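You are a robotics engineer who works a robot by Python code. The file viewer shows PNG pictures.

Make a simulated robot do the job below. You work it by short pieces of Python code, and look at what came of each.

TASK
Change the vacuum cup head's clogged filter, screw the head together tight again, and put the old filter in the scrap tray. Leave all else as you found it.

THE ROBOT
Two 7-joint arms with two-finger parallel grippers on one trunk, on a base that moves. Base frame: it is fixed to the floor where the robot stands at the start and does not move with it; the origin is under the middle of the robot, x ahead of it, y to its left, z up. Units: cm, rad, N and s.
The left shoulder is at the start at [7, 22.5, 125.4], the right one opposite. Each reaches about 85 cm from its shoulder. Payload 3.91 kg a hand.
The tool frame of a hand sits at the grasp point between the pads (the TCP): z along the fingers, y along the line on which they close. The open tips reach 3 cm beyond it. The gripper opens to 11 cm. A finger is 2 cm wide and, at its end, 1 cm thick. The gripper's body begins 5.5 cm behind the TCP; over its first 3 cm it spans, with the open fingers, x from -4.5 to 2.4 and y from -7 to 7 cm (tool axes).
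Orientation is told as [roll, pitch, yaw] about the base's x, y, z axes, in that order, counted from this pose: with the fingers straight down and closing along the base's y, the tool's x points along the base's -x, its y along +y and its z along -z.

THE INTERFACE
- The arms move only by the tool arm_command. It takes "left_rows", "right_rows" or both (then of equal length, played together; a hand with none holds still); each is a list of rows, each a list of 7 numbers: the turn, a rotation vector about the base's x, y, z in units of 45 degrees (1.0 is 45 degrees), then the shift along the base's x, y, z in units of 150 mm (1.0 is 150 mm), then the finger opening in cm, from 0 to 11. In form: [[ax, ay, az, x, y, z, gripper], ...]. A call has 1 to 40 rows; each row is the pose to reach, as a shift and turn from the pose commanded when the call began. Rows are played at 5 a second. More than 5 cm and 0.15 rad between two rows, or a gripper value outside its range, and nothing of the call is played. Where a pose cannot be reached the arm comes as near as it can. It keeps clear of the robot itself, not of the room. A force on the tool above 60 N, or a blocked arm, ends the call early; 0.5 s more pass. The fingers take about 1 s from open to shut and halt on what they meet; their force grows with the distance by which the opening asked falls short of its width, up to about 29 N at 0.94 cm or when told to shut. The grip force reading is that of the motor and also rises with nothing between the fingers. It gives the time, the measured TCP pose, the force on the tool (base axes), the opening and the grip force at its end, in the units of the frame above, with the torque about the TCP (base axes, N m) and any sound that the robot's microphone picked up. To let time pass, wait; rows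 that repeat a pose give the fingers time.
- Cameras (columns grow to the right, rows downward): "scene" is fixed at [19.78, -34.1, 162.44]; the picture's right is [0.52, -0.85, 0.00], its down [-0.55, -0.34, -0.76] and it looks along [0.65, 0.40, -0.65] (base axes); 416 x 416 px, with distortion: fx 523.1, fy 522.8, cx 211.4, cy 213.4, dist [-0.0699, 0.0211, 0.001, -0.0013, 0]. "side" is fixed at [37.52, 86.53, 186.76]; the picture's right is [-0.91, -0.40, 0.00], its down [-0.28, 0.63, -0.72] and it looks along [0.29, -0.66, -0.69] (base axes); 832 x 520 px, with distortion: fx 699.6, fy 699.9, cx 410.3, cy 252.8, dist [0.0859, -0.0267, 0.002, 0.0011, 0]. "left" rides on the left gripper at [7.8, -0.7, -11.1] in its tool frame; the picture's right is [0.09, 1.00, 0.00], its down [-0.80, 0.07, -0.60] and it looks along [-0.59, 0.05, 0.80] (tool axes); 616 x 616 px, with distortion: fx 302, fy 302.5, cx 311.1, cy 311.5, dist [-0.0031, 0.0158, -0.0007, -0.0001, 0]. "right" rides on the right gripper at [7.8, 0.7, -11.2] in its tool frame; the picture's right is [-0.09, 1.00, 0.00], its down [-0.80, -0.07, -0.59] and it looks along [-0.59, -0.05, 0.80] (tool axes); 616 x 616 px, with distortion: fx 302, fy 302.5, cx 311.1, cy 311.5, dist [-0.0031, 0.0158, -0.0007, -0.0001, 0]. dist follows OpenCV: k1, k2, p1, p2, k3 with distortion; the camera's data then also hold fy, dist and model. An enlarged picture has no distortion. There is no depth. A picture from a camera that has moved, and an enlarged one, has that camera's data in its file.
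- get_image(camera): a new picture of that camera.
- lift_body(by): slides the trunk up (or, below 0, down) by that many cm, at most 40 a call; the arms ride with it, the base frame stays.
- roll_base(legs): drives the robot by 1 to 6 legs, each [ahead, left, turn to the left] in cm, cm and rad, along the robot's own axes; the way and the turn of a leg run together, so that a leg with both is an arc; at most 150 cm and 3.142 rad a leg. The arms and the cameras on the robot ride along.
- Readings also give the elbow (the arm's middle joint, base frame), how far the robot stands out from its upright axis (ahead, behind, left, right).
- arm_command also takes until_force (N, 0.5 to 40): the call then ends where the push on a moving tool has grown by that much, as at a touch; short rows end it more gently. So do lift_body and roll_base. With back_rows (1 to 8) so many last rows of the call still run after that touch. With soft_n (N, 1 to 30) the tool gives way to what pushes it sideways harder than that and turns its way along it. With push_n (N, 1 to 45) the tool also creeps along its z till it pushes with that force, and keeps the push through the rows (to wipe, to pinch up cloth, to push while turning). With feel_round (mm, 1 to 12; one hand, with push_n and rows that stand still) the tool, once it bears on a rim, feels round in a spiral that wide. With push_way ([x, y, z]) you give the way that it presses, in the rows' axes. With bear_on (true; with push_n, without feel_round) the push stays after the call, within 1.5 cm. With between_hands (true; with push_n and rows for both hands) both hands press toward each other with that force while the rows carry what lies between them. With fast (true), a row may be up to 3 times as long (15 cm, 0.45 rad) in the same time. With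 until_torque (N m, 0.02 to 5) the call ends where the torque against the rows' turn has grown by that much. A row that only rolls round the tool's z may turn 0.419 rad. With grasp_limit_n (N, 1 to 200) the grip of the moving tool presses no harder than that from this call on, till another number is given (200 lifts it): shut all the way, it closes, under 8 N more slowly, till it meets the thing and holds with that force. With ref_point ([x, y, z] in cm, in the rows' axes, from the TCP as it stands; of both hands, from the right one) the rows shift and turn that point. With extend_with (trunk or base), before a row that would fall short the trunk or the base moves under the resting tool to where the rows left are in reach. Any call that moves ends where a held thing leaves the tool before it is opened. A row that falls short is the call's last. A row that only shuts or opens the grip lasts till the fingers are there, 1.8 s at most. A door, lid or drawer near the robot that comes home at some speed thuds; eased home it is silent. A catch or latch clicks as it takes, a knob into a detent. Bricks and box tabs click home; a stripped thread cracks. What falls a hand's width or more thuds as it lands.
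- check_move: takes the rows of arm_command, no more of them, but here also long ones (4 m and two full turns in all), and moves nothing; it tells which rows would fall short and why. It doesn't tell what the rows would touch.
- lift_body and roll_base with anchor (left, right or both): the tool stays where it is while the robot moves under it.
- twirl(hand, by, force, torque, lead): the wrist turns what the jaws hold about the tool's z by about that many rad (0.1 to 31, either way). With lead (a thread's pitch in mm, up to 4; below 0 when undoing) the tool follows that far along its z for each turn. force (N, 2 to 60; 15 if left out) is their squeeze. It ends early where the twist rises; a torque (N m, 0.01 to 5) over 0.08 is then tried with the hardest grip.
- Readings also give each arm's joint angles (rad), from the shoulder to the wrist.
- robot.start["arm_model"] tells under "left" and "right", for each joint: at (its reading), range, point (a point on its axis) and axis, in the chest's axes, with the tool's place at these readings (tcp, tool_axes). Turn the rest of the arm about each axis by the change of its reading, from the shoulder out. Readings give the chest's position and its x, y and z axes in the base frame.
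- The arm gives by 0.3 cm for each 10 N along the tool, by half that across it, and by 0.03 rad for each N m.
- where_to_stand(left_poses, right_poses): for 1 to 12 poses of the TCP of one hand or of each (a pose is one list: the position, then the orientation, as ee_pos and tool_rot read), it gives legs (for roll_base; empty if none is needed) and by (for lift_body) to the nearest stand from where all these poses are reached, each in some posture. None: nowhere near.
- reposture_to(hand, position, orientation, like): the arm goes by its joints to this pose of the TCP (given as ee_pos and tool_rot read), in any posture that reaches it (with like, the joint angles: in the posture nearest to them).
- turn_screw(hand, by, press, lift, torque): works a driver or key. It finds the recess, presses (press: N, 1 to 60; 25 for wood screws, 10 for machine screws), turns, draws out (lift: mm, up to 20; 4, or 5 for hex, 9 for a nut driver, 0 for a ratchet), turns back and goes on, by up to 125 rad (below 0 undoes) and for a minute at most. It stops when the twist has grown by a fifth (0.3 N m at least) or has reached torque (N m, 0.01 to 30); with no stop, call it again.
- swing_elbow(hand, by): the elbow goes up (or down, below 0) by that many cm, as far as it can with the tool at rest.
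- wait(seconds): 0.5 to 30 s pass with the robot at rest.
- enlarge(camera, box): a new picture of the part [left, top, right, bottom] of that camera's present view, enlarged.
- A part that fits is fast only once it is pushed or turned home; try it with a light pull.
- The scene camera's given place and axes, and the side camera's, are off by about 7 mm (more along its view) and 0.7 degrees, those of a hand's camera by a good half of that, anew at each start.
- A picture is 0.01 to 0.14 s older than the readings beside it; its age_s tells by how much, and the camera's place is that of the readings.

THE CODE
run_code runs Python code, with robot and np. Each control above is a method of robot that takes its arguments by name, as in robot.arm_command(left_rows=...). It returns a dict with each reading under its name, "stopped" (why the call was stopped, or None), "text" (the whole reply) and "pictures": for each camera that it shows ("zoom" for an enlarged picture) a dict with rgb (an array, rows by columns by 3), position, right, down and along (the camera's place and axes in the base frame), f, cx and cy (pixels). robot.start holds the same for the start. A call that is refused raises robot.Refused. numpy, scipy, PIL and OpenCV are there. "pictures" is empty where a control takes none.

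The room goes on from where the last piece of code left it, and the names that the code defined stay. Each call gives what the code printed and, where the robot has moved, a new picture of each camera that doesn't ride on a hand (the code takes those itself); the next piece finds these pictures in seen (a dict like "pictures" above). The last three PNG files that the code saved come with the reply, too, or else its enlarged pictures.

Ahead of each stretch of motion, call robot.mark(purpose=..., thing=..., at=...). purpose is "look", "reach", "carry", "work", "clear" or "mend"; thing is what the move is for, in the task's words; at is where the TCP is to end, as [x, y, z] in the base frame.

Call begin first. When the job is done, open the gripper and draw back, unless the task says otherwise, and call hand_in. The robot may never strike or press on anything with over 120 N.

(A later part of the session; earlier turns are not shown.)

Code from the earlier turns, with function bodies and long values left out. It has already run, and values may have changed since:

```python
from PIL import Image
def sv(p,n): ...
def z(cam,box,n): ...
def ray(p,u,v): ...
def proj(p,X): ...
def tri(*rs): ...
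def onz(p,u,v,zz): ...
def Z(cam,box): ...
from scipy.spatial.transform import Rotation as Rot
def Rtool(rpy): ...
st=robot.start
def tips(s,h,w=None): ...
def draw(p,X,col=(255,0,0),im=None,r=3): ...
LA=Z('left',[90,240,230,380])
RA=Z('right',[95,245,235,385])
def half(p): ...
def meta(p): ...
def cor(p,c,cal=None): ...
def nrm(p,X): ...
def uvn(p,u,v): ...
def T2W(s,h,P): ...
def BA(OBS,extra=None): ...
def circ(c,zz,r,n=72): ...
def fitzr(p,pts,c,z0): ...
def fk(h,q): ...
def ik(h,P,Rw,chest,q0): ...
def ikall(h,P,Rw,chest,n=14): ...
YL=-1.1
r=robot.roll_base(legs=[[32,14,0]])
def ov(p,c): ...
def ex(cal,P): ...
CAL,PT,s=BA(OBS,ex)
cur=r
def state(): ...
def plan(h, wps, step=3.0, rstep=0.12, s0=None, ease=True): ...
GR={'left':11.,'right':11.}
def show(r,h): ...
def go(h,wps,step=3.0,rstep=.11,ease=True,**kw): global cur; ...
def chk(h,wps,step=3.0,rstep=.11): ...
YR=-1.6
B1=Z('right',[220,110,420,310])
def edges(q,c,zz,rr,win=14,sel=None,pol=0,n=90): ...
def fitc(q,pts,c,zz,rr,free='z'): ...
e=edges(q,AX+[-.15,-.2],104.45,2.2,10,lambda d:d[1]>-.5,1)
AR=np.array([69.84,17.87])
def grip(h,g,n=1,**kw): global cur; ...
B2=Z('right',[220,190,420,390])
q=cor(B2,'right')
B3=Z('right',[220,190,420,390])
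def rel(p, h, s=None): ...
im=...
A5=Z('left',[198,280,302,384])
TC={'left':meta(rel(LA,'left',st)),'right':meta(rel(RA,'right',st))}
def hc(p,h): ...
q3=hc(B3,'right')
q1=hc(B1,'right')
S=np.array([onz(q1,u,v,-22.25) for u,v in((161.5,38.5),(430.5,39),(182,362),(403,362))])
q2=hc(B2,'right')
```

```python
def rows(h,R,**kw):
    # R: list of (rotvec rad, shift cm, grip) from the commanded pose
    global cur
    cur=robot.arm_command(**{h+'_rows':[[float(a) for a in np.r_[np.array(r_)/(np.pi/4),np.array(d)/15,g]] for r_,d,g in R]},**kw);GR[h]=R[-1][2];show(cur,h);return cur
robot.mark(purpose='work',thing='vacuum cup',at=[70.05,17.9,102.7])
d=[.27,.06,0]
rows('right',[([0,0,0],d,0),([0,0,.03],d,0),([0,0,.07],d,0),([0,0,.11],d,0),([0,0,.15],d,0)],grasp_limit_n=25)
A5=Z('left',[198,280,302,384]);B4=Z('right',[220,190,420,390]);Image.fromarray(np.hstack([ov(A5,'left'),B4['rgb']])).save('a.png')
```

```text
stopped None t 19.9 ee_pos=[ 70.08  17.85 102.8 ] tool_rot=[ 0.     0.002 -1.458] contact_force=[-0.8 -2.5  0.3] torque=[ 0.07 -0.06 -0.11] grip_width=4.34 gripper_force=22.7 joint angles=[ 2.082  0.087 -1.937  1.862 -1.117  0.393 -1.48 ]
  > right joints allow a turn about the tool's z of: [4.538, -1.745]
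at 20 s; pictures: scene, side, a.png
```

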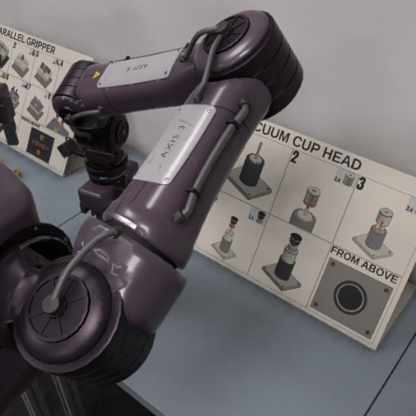

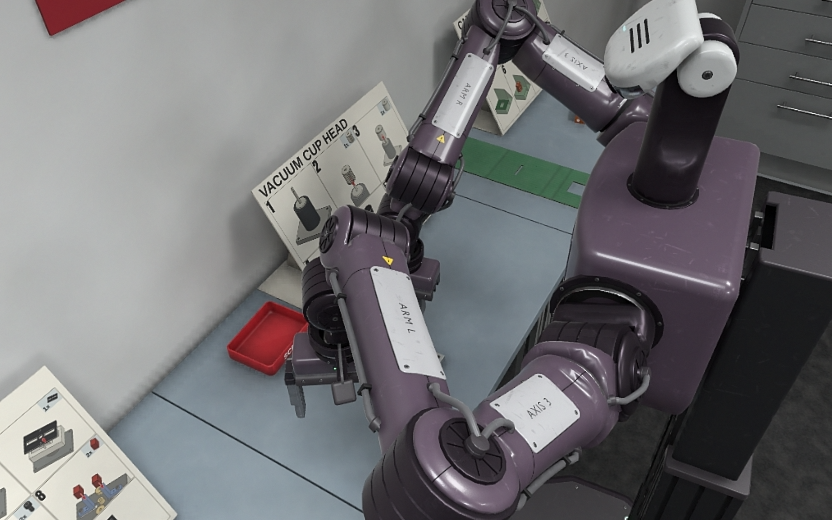

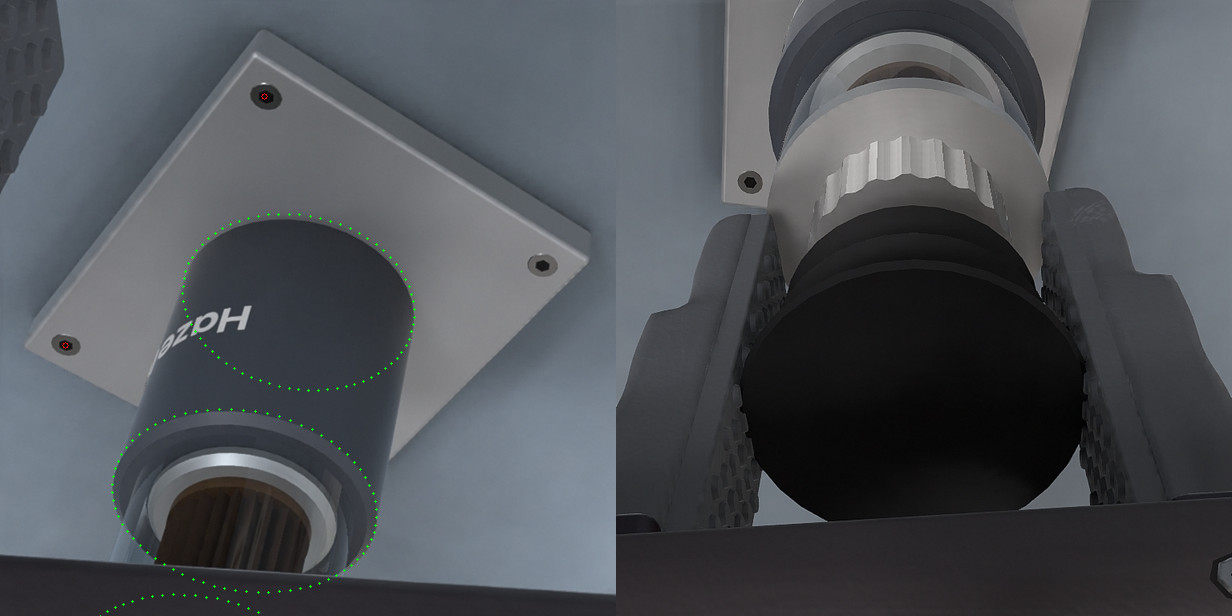

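```python
robot.mark(purpose='work',thing='vacuum cup',at=[70.05,17.9,103.6])
cur=robot.twirl(hand='right',by=-31,force=18,torque=0.8,lead=-1.25);show(cur,'right')
B5=Z('right',[220,190,420,390]);A5=Z('left',[198,280,302,384]);Image.fromarray(np.hstack([ov(A5,'left'),B5['rgb']])).save('a.png')
```

```text
stopped it has come off its thread and is still held t 82.7 ee_pos=[ 70.16  18.02 103.73] tool_rot=[ 0.     0.    -0.045] contact_force=[ 0.4 -0.4 -0.9] torque=[0.   0.04 0.  ] grip_width=4.34 gripper_force=17.2 joint angles=[ 2.075  0.094 -1.895  1.852 -1.168  0.405 -2.911]
  > fingers rolled: -26.529
  > strokes: 9
  > stopped: it has come off its thread and is still held
at 83 s; pictures: scene, side, a.png
```

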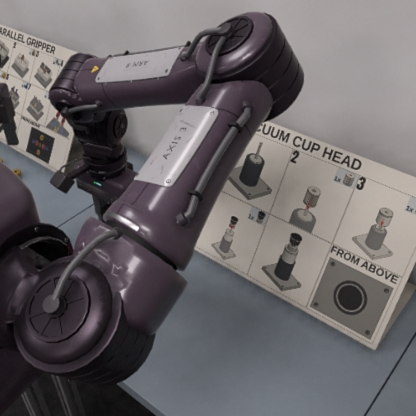

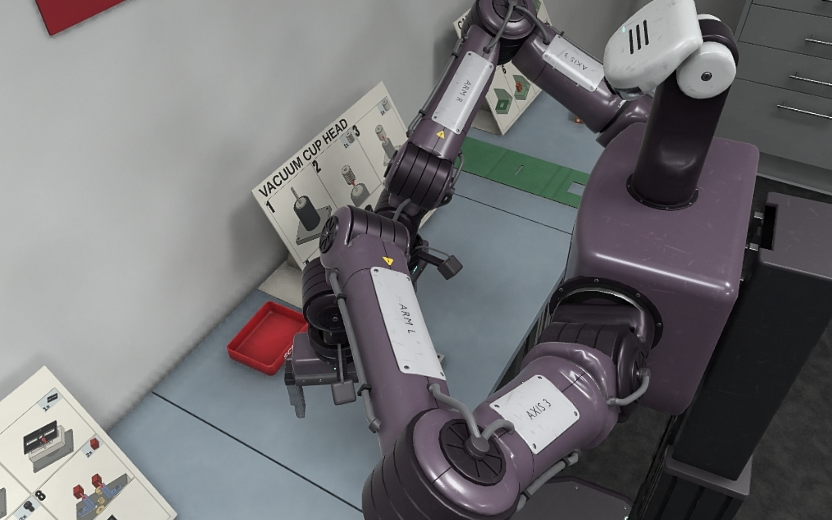

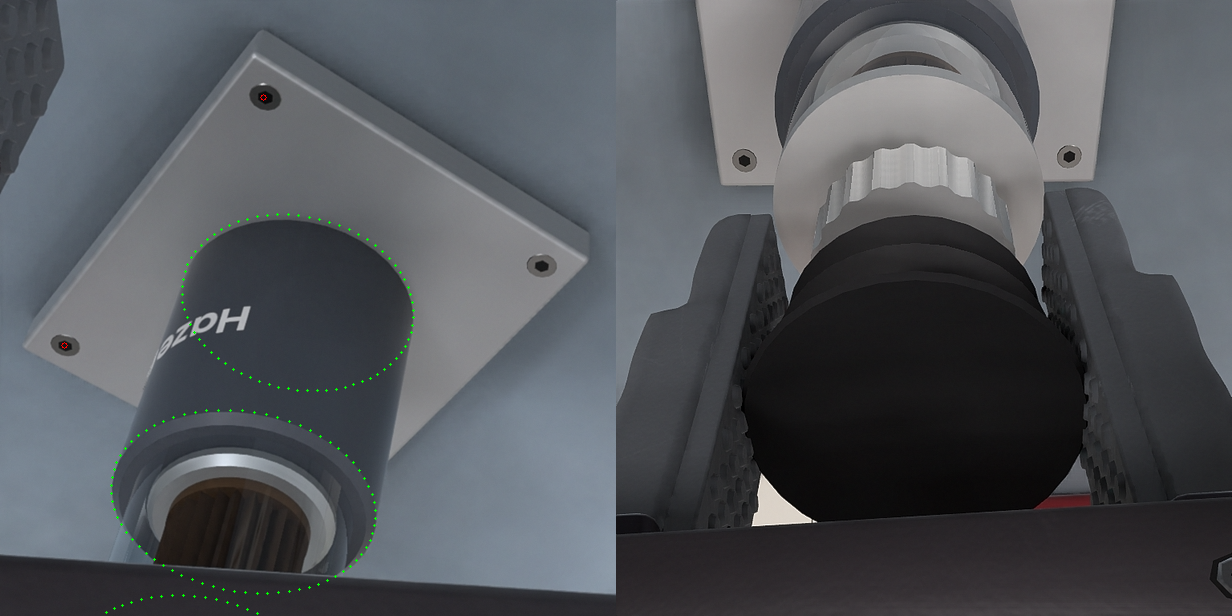

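```python
OFF=cur
robot.mark(purpose='carry',thing='vacuum cup',at=[60.5,-2,110])
RP=[[0,0,.5],[0,0,1.4],[0,0,2.6],[-.3,-.6,3.8],[-1.3,-2.7,4.6],[-2.7,-5.6,5.1],[-4.3,-8.9,5.5],[-5.9,-12.2,5.8],[-7.3,-15.2,6.0],[-8.5,-17.7,6.2],[-9.3,-19.3,6.3],[-9.6,-20,6.3]]
rows('right',[([0,0,0],d,0) for d in RP],grasp_limit_n=18)
pr=robot.get_image(camera='right')['pictures']['right']; sv(pr,'a.png')
B6=Z('right',[480,225,616,361]);sv(B6,'b.png')
chk('left',[([70,18,106.5],[0,0,YL],7),([70,18,99],[0,0,YL],7)])
```

```text
stopped None t 85.6 ee_pos=[ 60.8   -1.22 110.01] tool_rot=[-0.002  0.    -0.045] contact_force=[ 0.   1.  -1.1] torque=[0. 0. 0.] grip_width=4.34 gripper_force=17.0 joint angles=[ 2.194  0.862 -1.672  2.52  -1.456  0.536 -3.   ]
  > right hand out of reach, approached as far as the arm can: row 12 (row 12: joint 4, 5, 7 at its end (1 is at the shoulder); short by 0.9 cm and 0.0 rad)
  > right joints allow a turn about the tool's z of: [5.934, 0.0]
every row is in reach
at 86 s; pictures: scene, side, a.png, b.png
```

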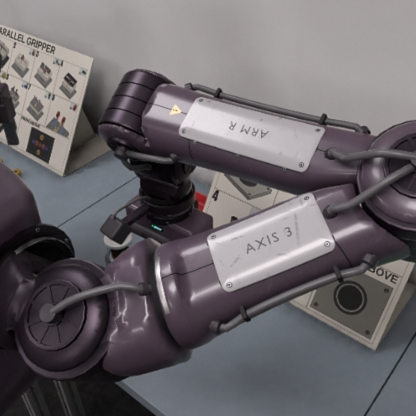

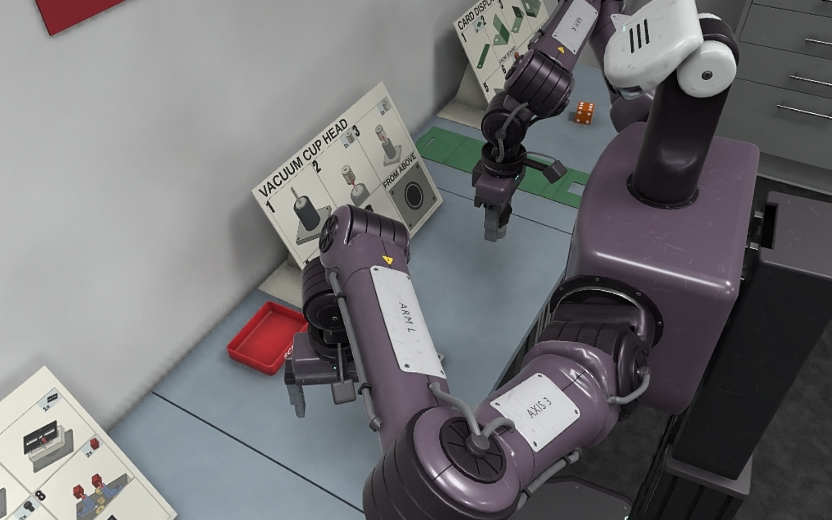

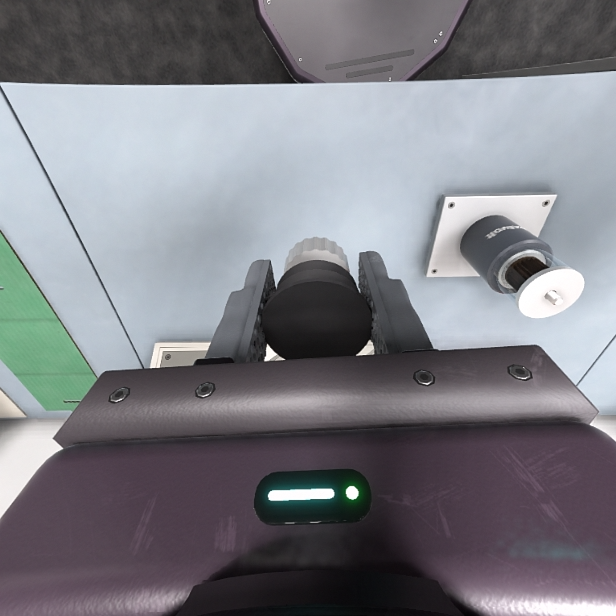

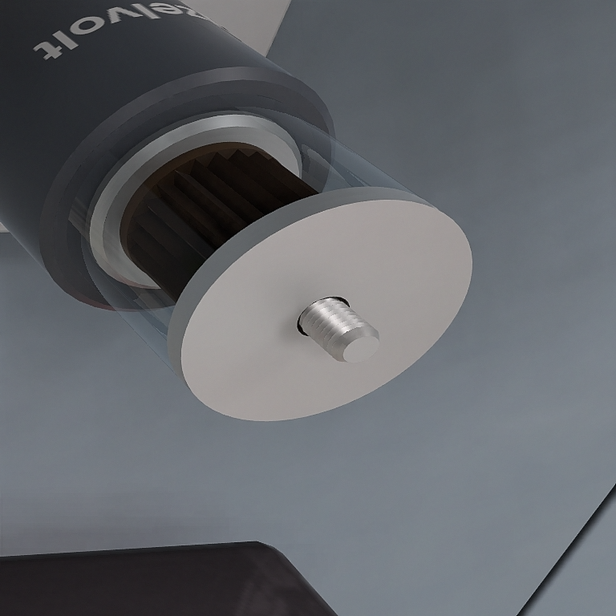

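```python
CMD={'left':(np.array(cur['left_ee_pos'])+np.array(OFF['left_ee_pos'])+np.array(r['left_ee_pos']))/3};print(CMD,cur['left_tool_rot'])
def path(P0,g0,wps,step):
    P=np.array([P0]+[w[0] for w in wps],float);G=[g0]+[w[1] for w in wps]
    L=np.r_[0,np.cumsum(np.maximum(np.linalg.norm(np.diff(P,axis=0),axis=1)/np.array([w[2] if len(w)>2 else step for w in wps]),1e-3))]
    n=int(np.ceil(L[-1]*1.3))+1;t=np.arange(1,n+1)/n;t=(.4*t+.6*(3*t**2-2*t**3))*L[-1]
    return [([0,0,0],np.array([np.interp(a,L,P[:,k]) for k in range(3)])-P[0],float(np.interp(a,L,G))) for a in t]
def mv(h,wps,step=3.5,test=False,**kw):
    R=path(CMD[h],GR[h],wps,step)
    if test: print(robot.check_move(**{h+'_rows':[[0,0,0,*map(float,d/15),g] for _,d,g in R]})['text']);return
    rows(h,R,**kw)
    CMD[h]=np.array(wps[-1][0],float)
    if cur['stopped']: CMD[h][2]=cur[h+'_ee_pos'][2]
    return cur
robot.mark(purpose='reach',thing='filter bowl',at=[70,18,98.6])
mv('left',[([70,18,105.5],7)])
pl=robot.get_image(camera='left')['pictures']['left']
L1=Z('left',[225,115,435,325])
def ovh(p,h,C,c=(0,0)):
    q=hc(p,h);im=p['rgb'].copy()
    for zz,rr in C: im=draw(q,circ(c,zz,rr),(0,255,0),im,1)
    return im
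Image.fromarray(np.hstack([pl['rgb'],ovh(L1,'left',[(99.1-105.5,2.5),(100.4-105.5,.3)])])).save('a.png')
```

```text
{'left': array([ 66.83666667,  41.78333333, 111.92666667])} [-0.003, 0.003, -1.098]
stopped None t 89.6 ee_pos=[ 69.92  18.08 105.6 ] tool_rot=[-1.000e-03  2.000e-03 -1.099e+00] contact_force=[0.4 1.  0.4] torque=[-0.03 -0.02  0.  ] grip_width=6.86 gripper_force=0.0 joint angles=[ 2.283  0.321 -2.061  2.077 -1.037  0.475  2.19 ]
  > left joints allow a turn about the tool's z of: [5.411, -0.873]
at 90 s; pictures: scene, side, a.png
```

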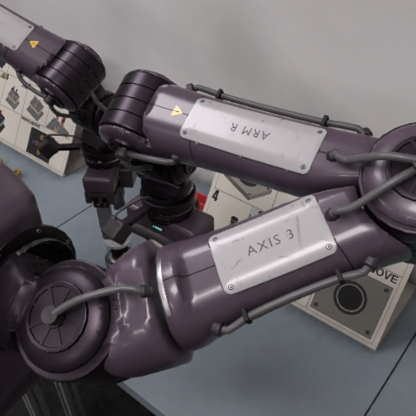

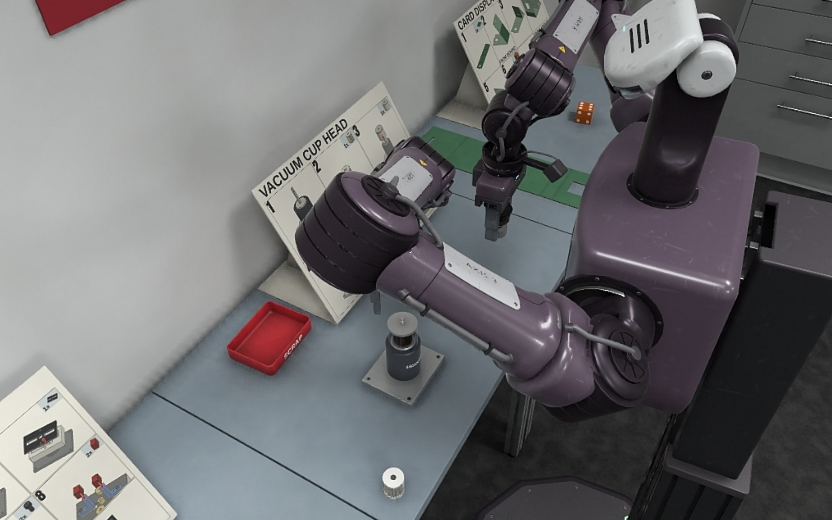

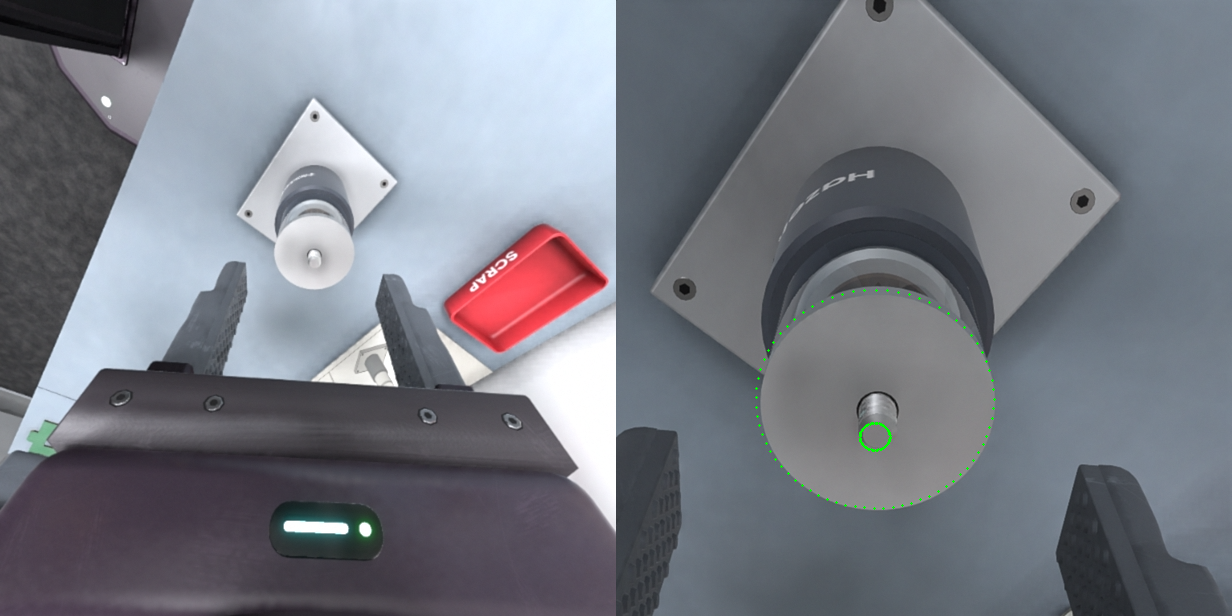

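```python
RY=Rot.from_euler('z',YL).as_matrix()
q=hc(L1,'left');fb=fitc(q,edges(q,[0,0],-6.4,2.5,8,lambda d:d[1]>-.2,-1),[0,0],-6.4,2.5);print(fb,fitc(q,edges(q,[0,0],-6.4,2.5,8,lambda d:d[1]>-.2,-1),[0,0],-6.4,2.5,'r'))
S=np.array([onz(q,u,v,87.33-105.5) for u,v in((684.5-616,289),(1083-616,201.5))]);print(S.mean(0),np.linalg.norm(S[0]-S[1]))
print(onz(q,876-616,437,-5.1))
AL=np.array([70,18.])+(RY@[.03,.04,0])[:2];print(AL)
mv('left',[([*AL,98.8],6.2)],step=2)
L2=Z('left',[225,190,415,380])
grip('left',0,3,grasp_limit_n=12)
L3=Z('left',[225,190,415,380])
C=[(.3,2.5),(1.6,.3)]
Image.fromarray(np.hstack([ovh(L2,'left',C),ovh(L3,'left',C)])).save('a.png')
PB=robot.get_image(camera='left')['pictures']['left']
B7=Z('right',[480,225,616,361]);sv(B7,'b.png')
```

```text
(array([ 0.163,  0.072, -6.592]), 0.001, 52) (array([0.07 , 0.063, 2.472]), 0.001, 52)
[  0.11407929   0.11905394 -18.17      ] 12.957056154989798
[ 0.00871051  0.02837397 -5.1       ]
[70.04925618 17.99140762]
stopped None t 91.3 ee_pos=[70.18 18.11 98.86] tool_rot=[-0.004  0.008 -1.099] contact_force=[ 0.7 -0.3  0.5] torque=[ 0.    0.01 -0.01] grip_width=6.26 gripper_force=0.0 joint angles=[ 2.138  0.264 -2.15   2.046 -0.965  0.311  2.189]
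  > left joints allow a turn about the tool's z of: [5.411, -0.873]
stopped None t 93.1 ee_pos=[70.13 18.14 98.88] tool_rot=[-0.005  0.002 -1.097] contact_force=[-2.7  0.1  1.5] torque=[-0.05 -0.01 -0.01] grip_width=4.94 gripper_force=11.3 joint angles=[ 2.136  0.269 -2.15   2.049 -0.963  0.307  2.187]
  > left joints allow a turn about the tool's z of: [5.411, -0.873]
at 93 s; pictures: scene, side, a.png, b.png
```

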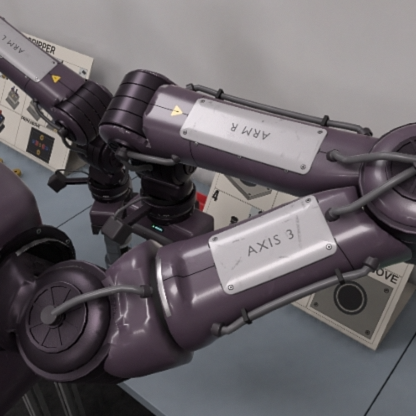

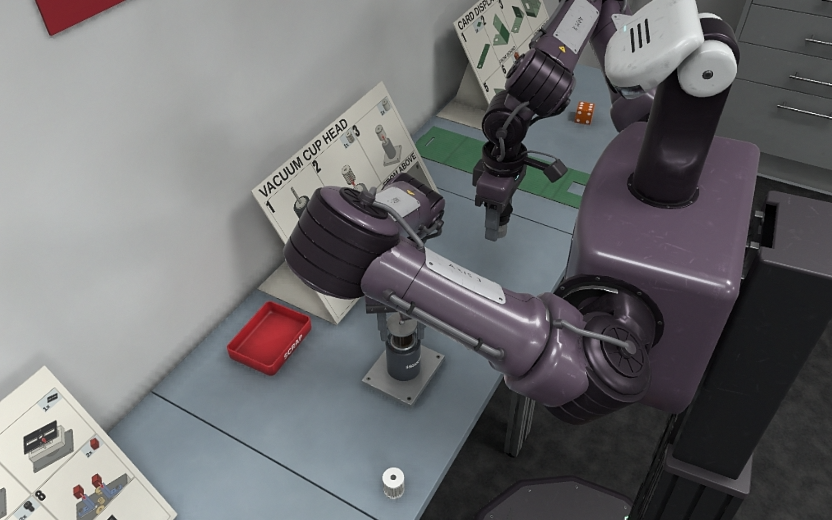

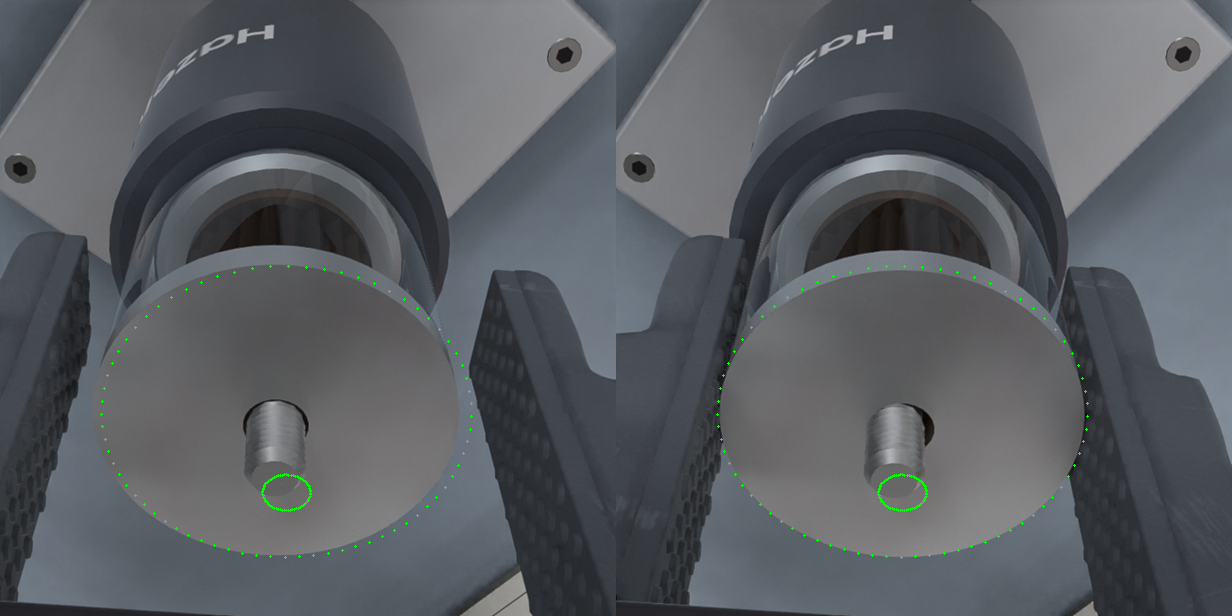

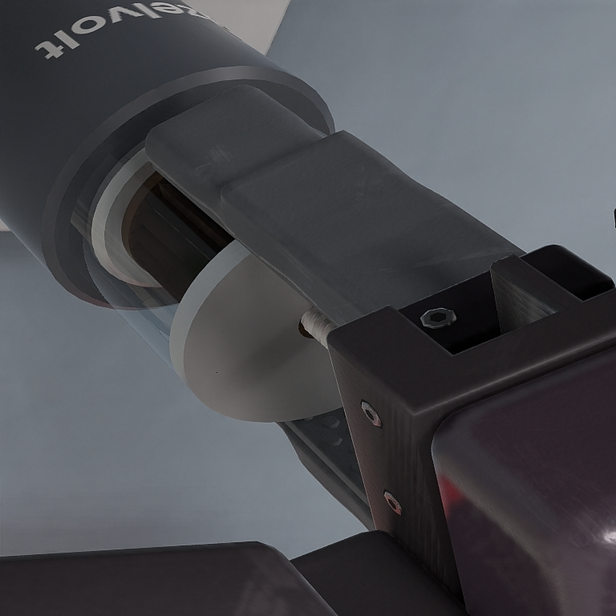

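```python
AL2=AL+(RY@[-.03,-.12,0])[:2]
BP=np.array([74.,32.])
robot.mark(purpose='carry',thing='filter bowl',at=[74,32,90.3])
mv('left',[([*AL2,99.2],0,1),([*AL2,106],0,1.8),([70.6,20,107.5],0,2.5),([73,28.5,105],0),([*BP,99],0),([*BP,91.3],0,2.5)],grasp_limit_n=12)
mv('left',[([*BP,89.7],0)],step=.35,until_force=3)
L4=Z('left',[225,190,415,380]);B7=Z('right',[480,225,616,361])
Image.fromarray(np.hstack([ovh(L4,'left',C),B7['rgb']])).save('a.png')
```

```text
stopped None t 97.7 ee_pos=[74.12 32.12 91.3 ] tool_rot=[ 0.     0.    -1.098] contact_force=[-0.1 -0.3  0. ] torque=[ 0.02 -0.04 -0.05] grip_width=4.94 gripper_force=11.2 joint angles=[ 1.885  0.698 -2.224  1.976 -1.072  0.051  1.684]
  > left joints allow a turn about the tool's z of: [4.712, -1.396]
stopped stopped in row 6 (left hand): the force on the tool changed by as much as was asked; the commanded pose now lies on the row's line, as far along as the tool got t 99.4 ee_pos=[73.99 32.03 90.36] tool_rot=[ 0.     0.    -1.098] contact_force=[-0.2  0.6 -0.3] torque=[-0.03  0.01 -0.05] grip_width=4.94 gripper_force=11.1 joint angles=[ 1.859  0.695 -2.222  1.965 -1.063  0.031  1.679]
  > left joints allow a turn about the tool's z of: [4.712, -1.396]
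  > stopped in row 6 (left hand): the force on the tool changed by as much as was asked; the commanded pose now lies on the row's line, as far along as the tool got
at 99 s; pictures: scene, side, a.png
```

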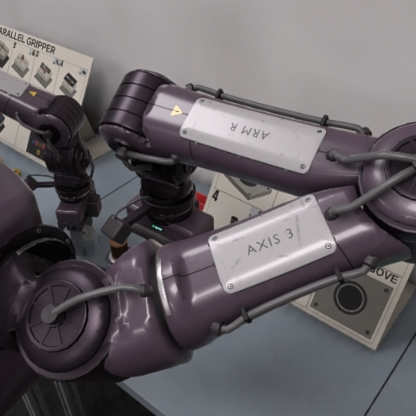

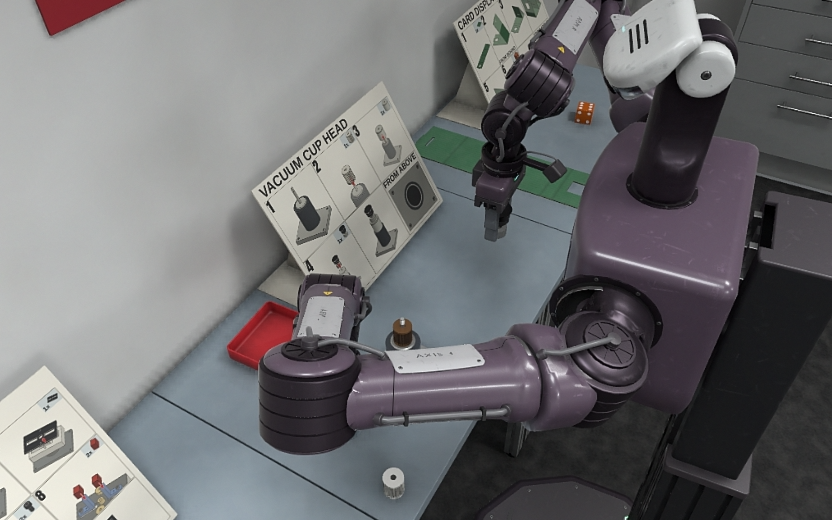

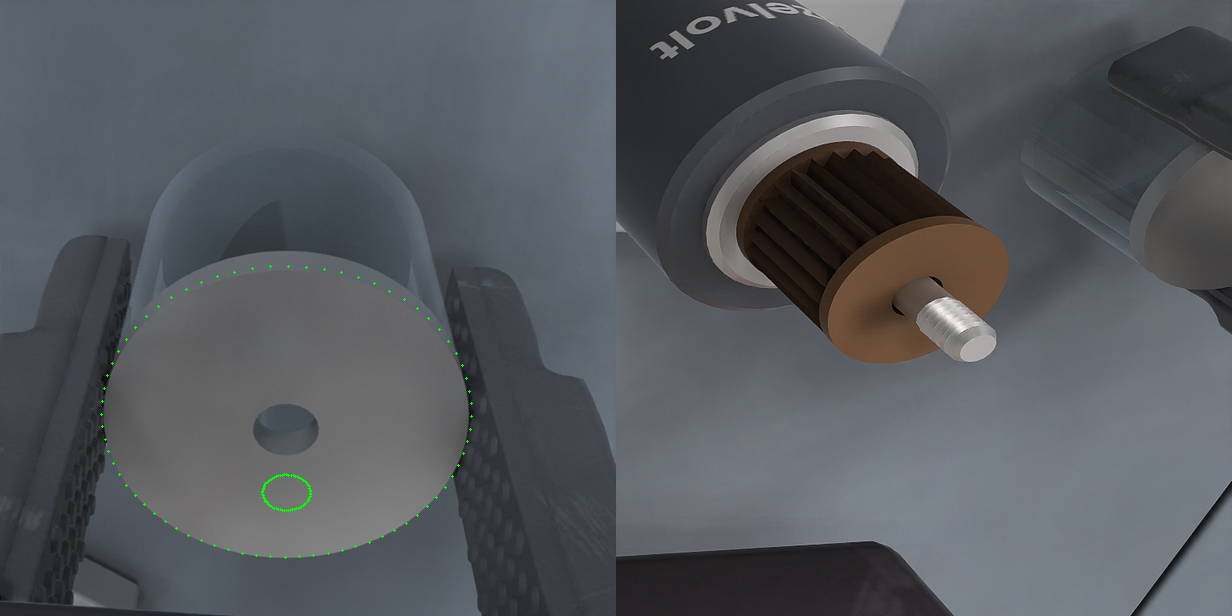

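```python
ZB=CMD['left'][2]
robot.mark(purpose='clear',thing='filter bowl',at=[74,32,97])
grip('left',6.4)
robot.mark(purpose='reach',thing='old filter',at=[70,18,98.7])
mv('left',[([*BP,96],6.4,3),([72.8,28,103],6,3.5),([70.4,19.7,105.3],5.2,3.5),([*AL2,103.6],5,2.2),([*AL2,98.7],4.8,2)])
L5=Z('left',[225,190,415,380])
q=hc(L5,'left');print(fitc(q,edges(q,[0,0],-.3,1.6,14,lambda d:d[1]>-.2,-1),[0,0],-.3,1.6))
CF=[(-.3,1.6),(1.7,.3)]
Image.fromarray(ovh(L5,'left',CF)).save('a.png')
```

```text
stopped None t 100.4 ee_pos=[73.95 32.04 90.32] tool_rot=[ 0.     0.002 -1.098] contact_force=[-0.5  0.5  0.3] torque=[0.02 0.01 0.02] grip_width=6.36 gripper_force=0.1 joint angles=[ 1.857  0.693 -2.22   1.963 -1.063  0.031  1.679]
  > left joints allow a turn about the tool's z of: [4.712, -1.396]
stopped None t 104.3 ee_pos=[69.9  18.07 98.78] tool_rot=[ 0.002  0.005 -1.098] contact_force=[ 0.1 -0.4 -0.2] torque=[0.01 0.   0.02] grip_width=4.92 gripper_force=0.1 joint angles=[ 1.974  0.335 -1.983  2.03  -1.166  0.22   2.133]
  > left joints allow a turn about the tool's z of: [5.411, -0.873]
(array([-9.759, -1.416, 10.706]), 0.0, 7)
at 104 s; pictures: scene, side, a.png
```

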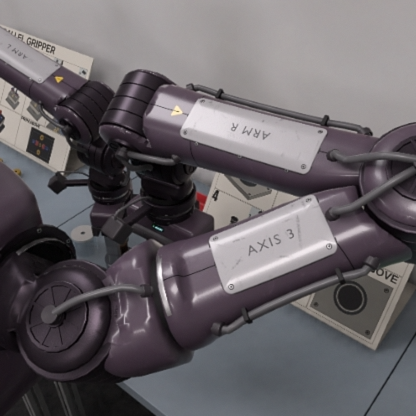

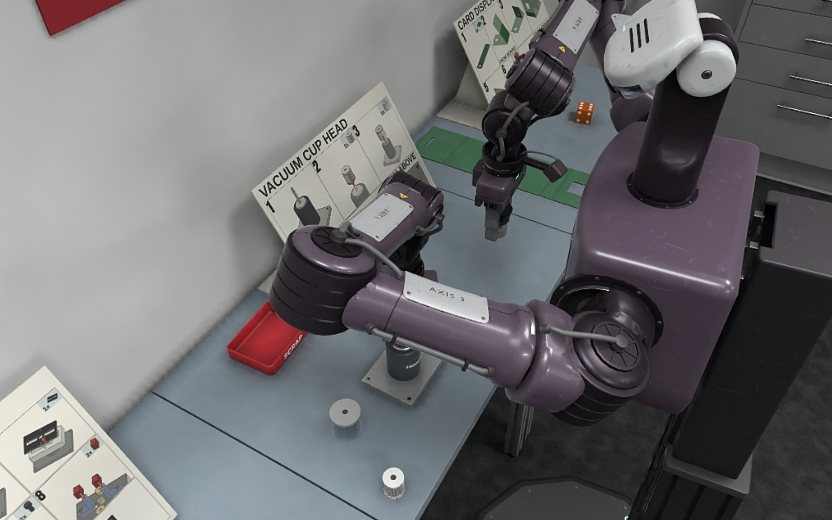

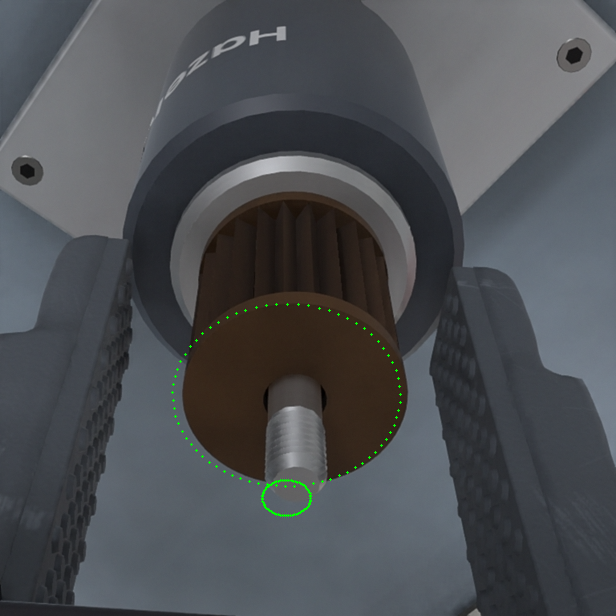

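```python
grip('left',0,3,grasp_limit_n=10)
L6=Z('left',[225,190,415,380]);B8=Z('right',[480,225,616,361])
Image.fromarray(np.hstack([ovh(L6,'left',CF),B8['rgb']])).save('a.png')
q=cor(pl,'left')
print([onz(q,*uv,88.8).round(1) for uv in((543,225),(609,280),(499,353),(444,306))],[onz(q,*uv,86.1).round(1) for uv in((610,303),(490,375))])
TP=np.array([94.9,23.2]);AL3=AL2+(RY@[0,.08,0])[:2]
wp=[([*AL3,99.1],0,1),([*AL3,105],0,1.8),([72,18.4,106.5],0,2.5),([88,22,102],0),([*TP,96.5],0,3),([*TP,91.2],0,2.2)]
mv('left',wp+[([*TP,89.8],0)],test=True)
```

```text
stopped None t 106.7 ee_pos=[69.95 18.09 98.81] tool_rot=[ 1.000e-03  5.000e-03 -1.098e+00] contact_force=[0.8 1.2 0.1] torque=[ 0.04 -0.01 -0.03] grip_width=3.16 gripper_force=8.2 joint angles=[ 1.972  0.337 -1.983  2.028 -1.168  0.222  2.129]
  > left joints allow a turn about the tool's z of: [5.411, -0.873]
[array([89.1, 27.8, 88.8]), array([100.2,  27.8,  88.8]), array([99.7, 14.9, 88.8]), array([88.4, 16.4, 88.8])] [array([107. ,  26.4,  86.1]), array([105.7,  10.3,  86.1])]
every row is in reach
at 107 s; pictures: scene, side, a.png
```

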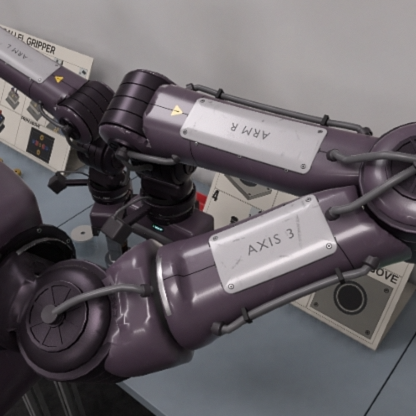

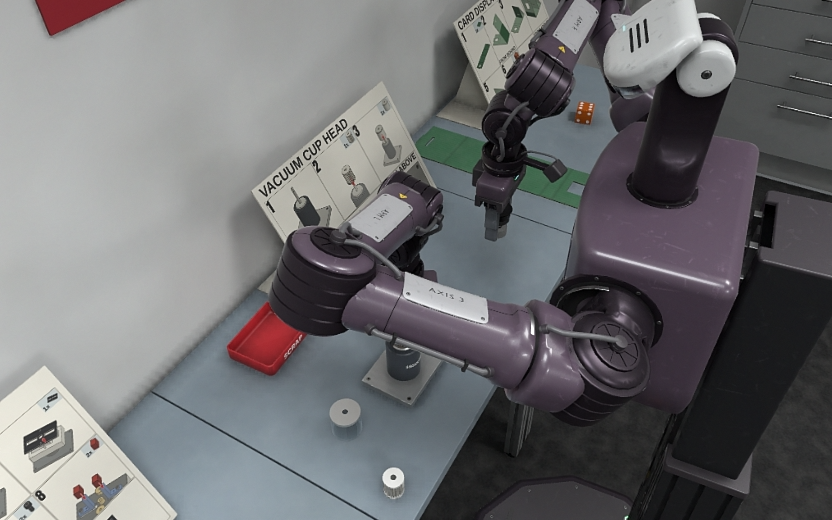

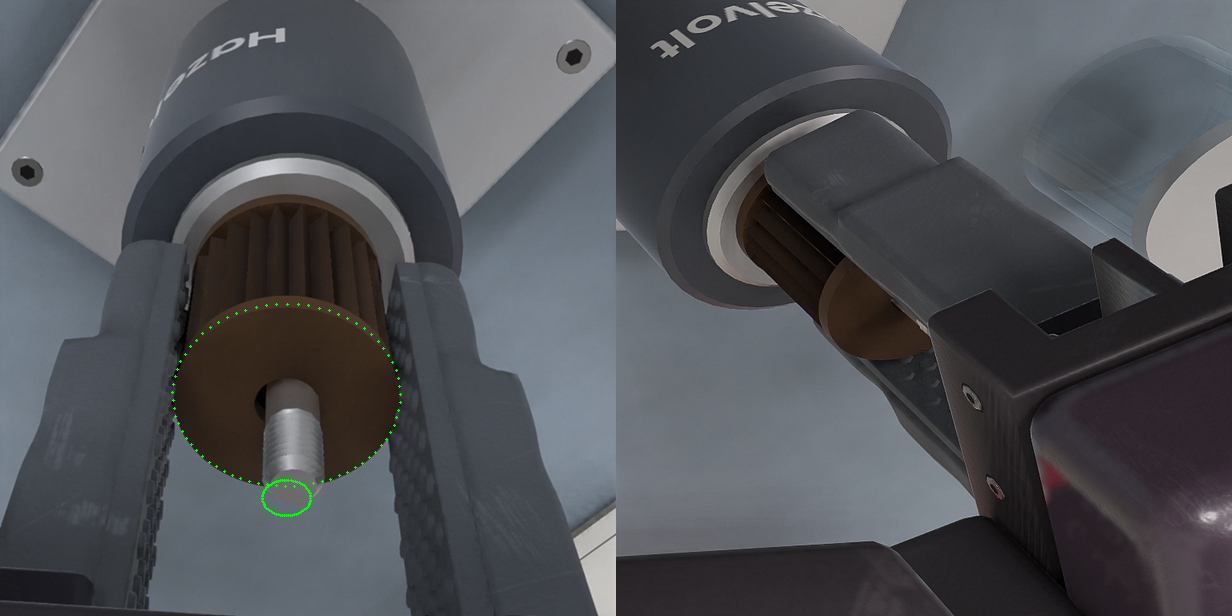

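```python
TP=np.array([94.8,23.0])
wp=[([*AL3,99.1],0,1),([*AL3,105],0,1.8),([72,18.4,106.5],0,2.5),([88,22,102],0),([*TP,96.5],0,3),([*TP,91.2],0,2.2)]
robot.mark(purpose='carry',thing='old filter',at=[94.8,23,90.2])
mv('left',wp,step=3.2)
if not cur['stopped']: mv('left',[([*TP,89.6],0)],step=.35,until_force=3)
pl2=robot.get_image(camera='left')['pictures']['left'];B9=Z('right',[480,225,616,361])
Image.fromarray(np.hstack([pl2['rgb'],B9['rgb']])).save('a.png')
```

```text
stopped None t 111.9 ee_pos=[94.78 23.16 91.34] tool_rot=[-1.000e-03  4.000e-03 -1.099e+00] contact_force=[-0.2 -0.3 -0.5] torque=[0.01 0.   0.03] grip_width=3.16 gripper_force=8.2 joint angles=[ 1.653  0.012 -2.231  0.778 -1.134  0.513  1.326]
  > left joints allow a turn about the tool's z of: [4.538, -2.094]
stopped stopped in row 6 (left hand): the force on the tool changed by as much as was asked; the commanded pose now lies on the row's line, as far along as the tool got t 113.6 ee_pos=[94.78 23.02 90.1 ] tool_rot=[ 0.     0.004 -1.098] contact_force=[-0.4 -0.1  0.5] torque=[ 0.03 -0.04 -0.01] grip_width=3.16 gripper_force=7.9 joint angles=[ 1.630e+00  2.000e-03 -2.236e+00  7.540e-01 -1.124e+00  5.080e-01
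  1.323e+00]
  > left joints allow a turn about the tool's z of: [4.538, -2.094]
  > stopped in row 6 (left hand): the force on the tool changed by as much as was asked; the commanded pose now lies on the row's line, as far along as the tool got
at 114 s; pictures: scene, side, a.png
```

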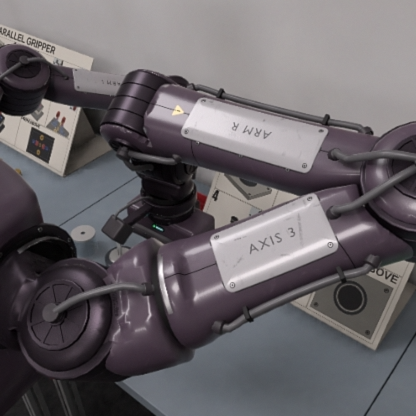

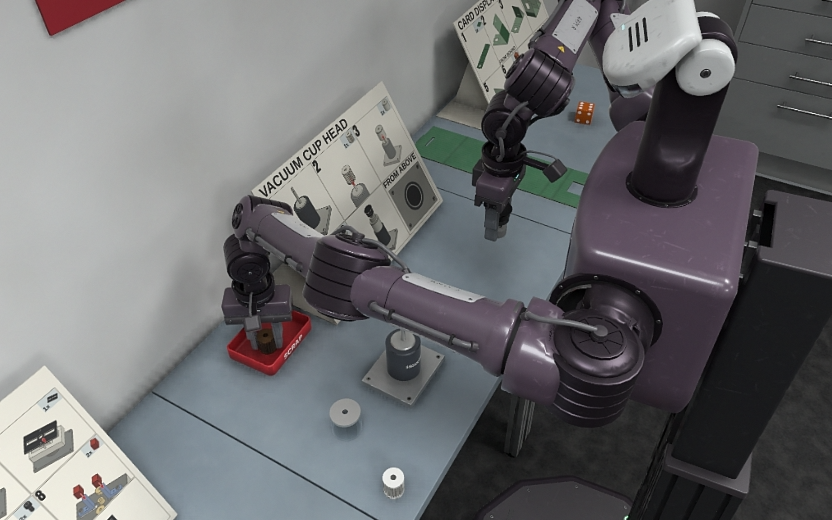

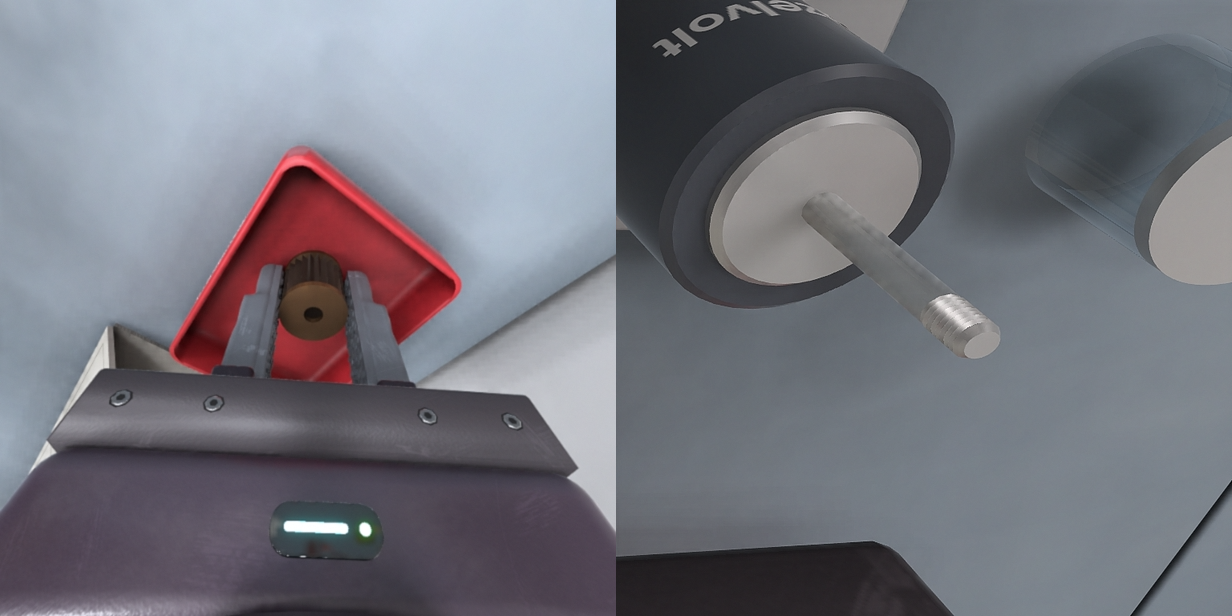

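```python
robot.mark(purpose='clear',thing='old filter',at=[94.8,23,96])
grip('left',4.3)
FP=PT['filt'][:2].copy()
robot.mark(purpose='reach',thing='new filter',at=[62.4,38.6,89.9])
wp=[([*TP,95.3],4.3,2.5),([92,24.4,99],4.5,3.5),([70,35,100],5,3.8),([63.4,38.1,98],5,3.5),([*FP,95],5,2.5)]
mv('left',wp+[([*FP,89.9],5)],test=True)
mv('left',wp)
L7=Z('left',[225,160,415,350]);q=hc(L7,'left')
ff=fitc(q,edges(q,[0,0],-5.35,1.6,16,lambda d:d[1]>-.3,-1),[0,0],-5.35,1.6,'r');print(ff)
Image.fromarray(ovh(L7,'left',[(-5.35,1.6),(-5.35,.45)])).save('a.png')
```

```text
stopped None t 114.4 ee_pos=[94.78 23.02 90.12] tool_rot=[-0.002  0.007 -1.099] contact_force=[-0.1  0.1  0.7] torque=[-0.03  0.03 -0.01] grip_width=4.27 gripper_force=0.1 joint angles=[ 1.630e+00 -2.000e-03 -2.238e+00  7.500e-01 -1.124e+00  5.110e-01
  1.321e+00]
  > left joints allow a turn about the tool's z of: [4.538, -2.094]
every row is in reach
stopped None t 119.3 ee_pos=[62.47 38.65 95.07] tool_rot=[-0.004  0.    -1.1  ] contact_force=[ 0.1 -0.3  0.4] torque=[0.03 0.02 0.01] grip_width=4.92 gripper_force=0.0 joint angles=[ 1.988  1.197 -2.201  2.426 -1.3   -0.079  1.642]
  > left joints allow a turn about the tool's z of: [4.538, -1.222]
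(array([-0.004,  0.06 ,  1.578]), 0.002, 56)
at 119 s; pictures: scene, side, a.png
```

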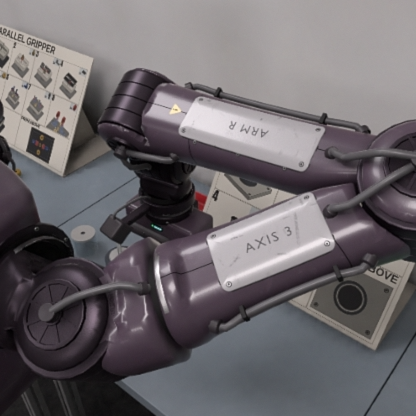

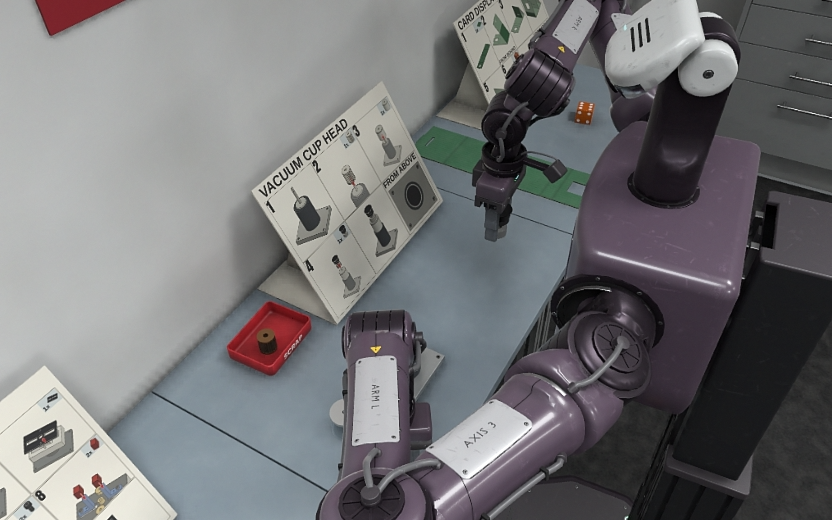

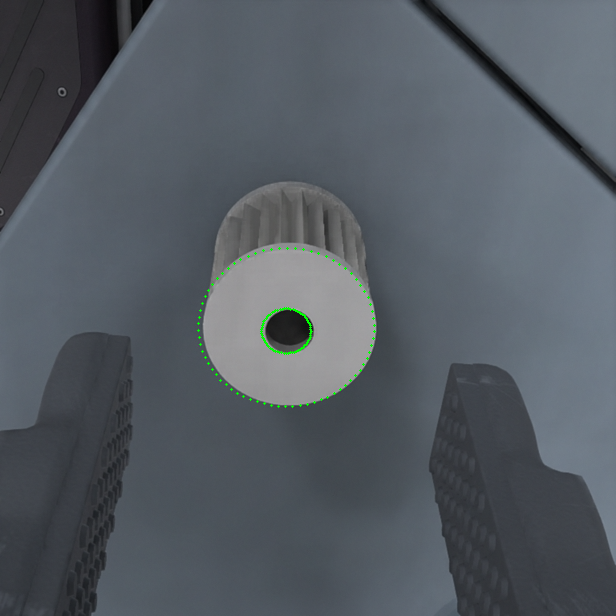

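```python
mv('left',[([*FP,89.9],4.6)],step=2)
grip('left',0,3,grasp_limit_n=10)
L8=Z('left',[225,190,415,380]);q=hc(L8,'left')
ff=fitc(q,edges(q,[0,0],-.3,1.6,16,lambda d:d[1]>-.3,-1),[0,0],-.3,1.6,'r');print(ff)
if 3.0<cur['left_grip_width']<3.3:
    robot.mark(purpose='carry',thing='new filter',at=[70,18,98.7])
    mv('left',[([*FP,94],0,2.5),([64,34,102],0,3.5),([68,23.5,107.3],0,3.5),([*AL3,107],0,2.5),([*AL3,105.1],0,1.5)])
L9=Z('left',[215,100,425,350]);B10=Z('right',[490,250,616,376])
Image.fromarray(np.hstack([ovh(L8,'left',CF),L9['rgb']])).save('a.png');sv(B10,'b.png')
```

```text
stopped None t 120.8 ee_pos=[62.48 38.76 90.02] tool_rot=[-0.005  0.002 -1.1  ] contact_force=[ 0.  -0.3 -0.8] torque=[-0.01 -0.01 -0.01] grip_width=4.63 gripper_force=0.0 joint angles=[ 1.791  1.164 -2.204  2.335 -1.192 -0.225  1.571]
  > left joints allow a turn about the tool's z of: [4.538, -1.396]
stopped None t 122.7 ee_pos=[62.45 38.68 90.09] tool_rot=[-0.003  0.005 -1.099] contact_force=[-0.3  0.4  1.5] torque=[ 0.04 -0.02  0.05] grip_width=3.04 gripper_force=8.0 joint angles=[ 1.791  1.162 -2.203  2.337 -1.196 -0.225  1.576]
  > left joints allow a turn about the tool's z of: [4.538, -1.396]
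(array([-0.087, -0.027,  1.562]), 0.007, 50)
stopped None t 126.8 ee_pos=[ 70.07  18.05 105.23] tool_rot=[-0.003  0.005 -1.099] contact_force=[-0.3 -0.7 -0.5] torque=[ 0.01 -0.04 -0.02] grip_width=3.04 gripper_force=8.3 joint angles=[ 2.145  0.365 -1.943  2.054 -1.185  0.403  2.138]
  > left joints allow a turn about the tool's z of: [5.411, -0.873]
at 127 s; pictures: scene, side, a.png, b.png
```

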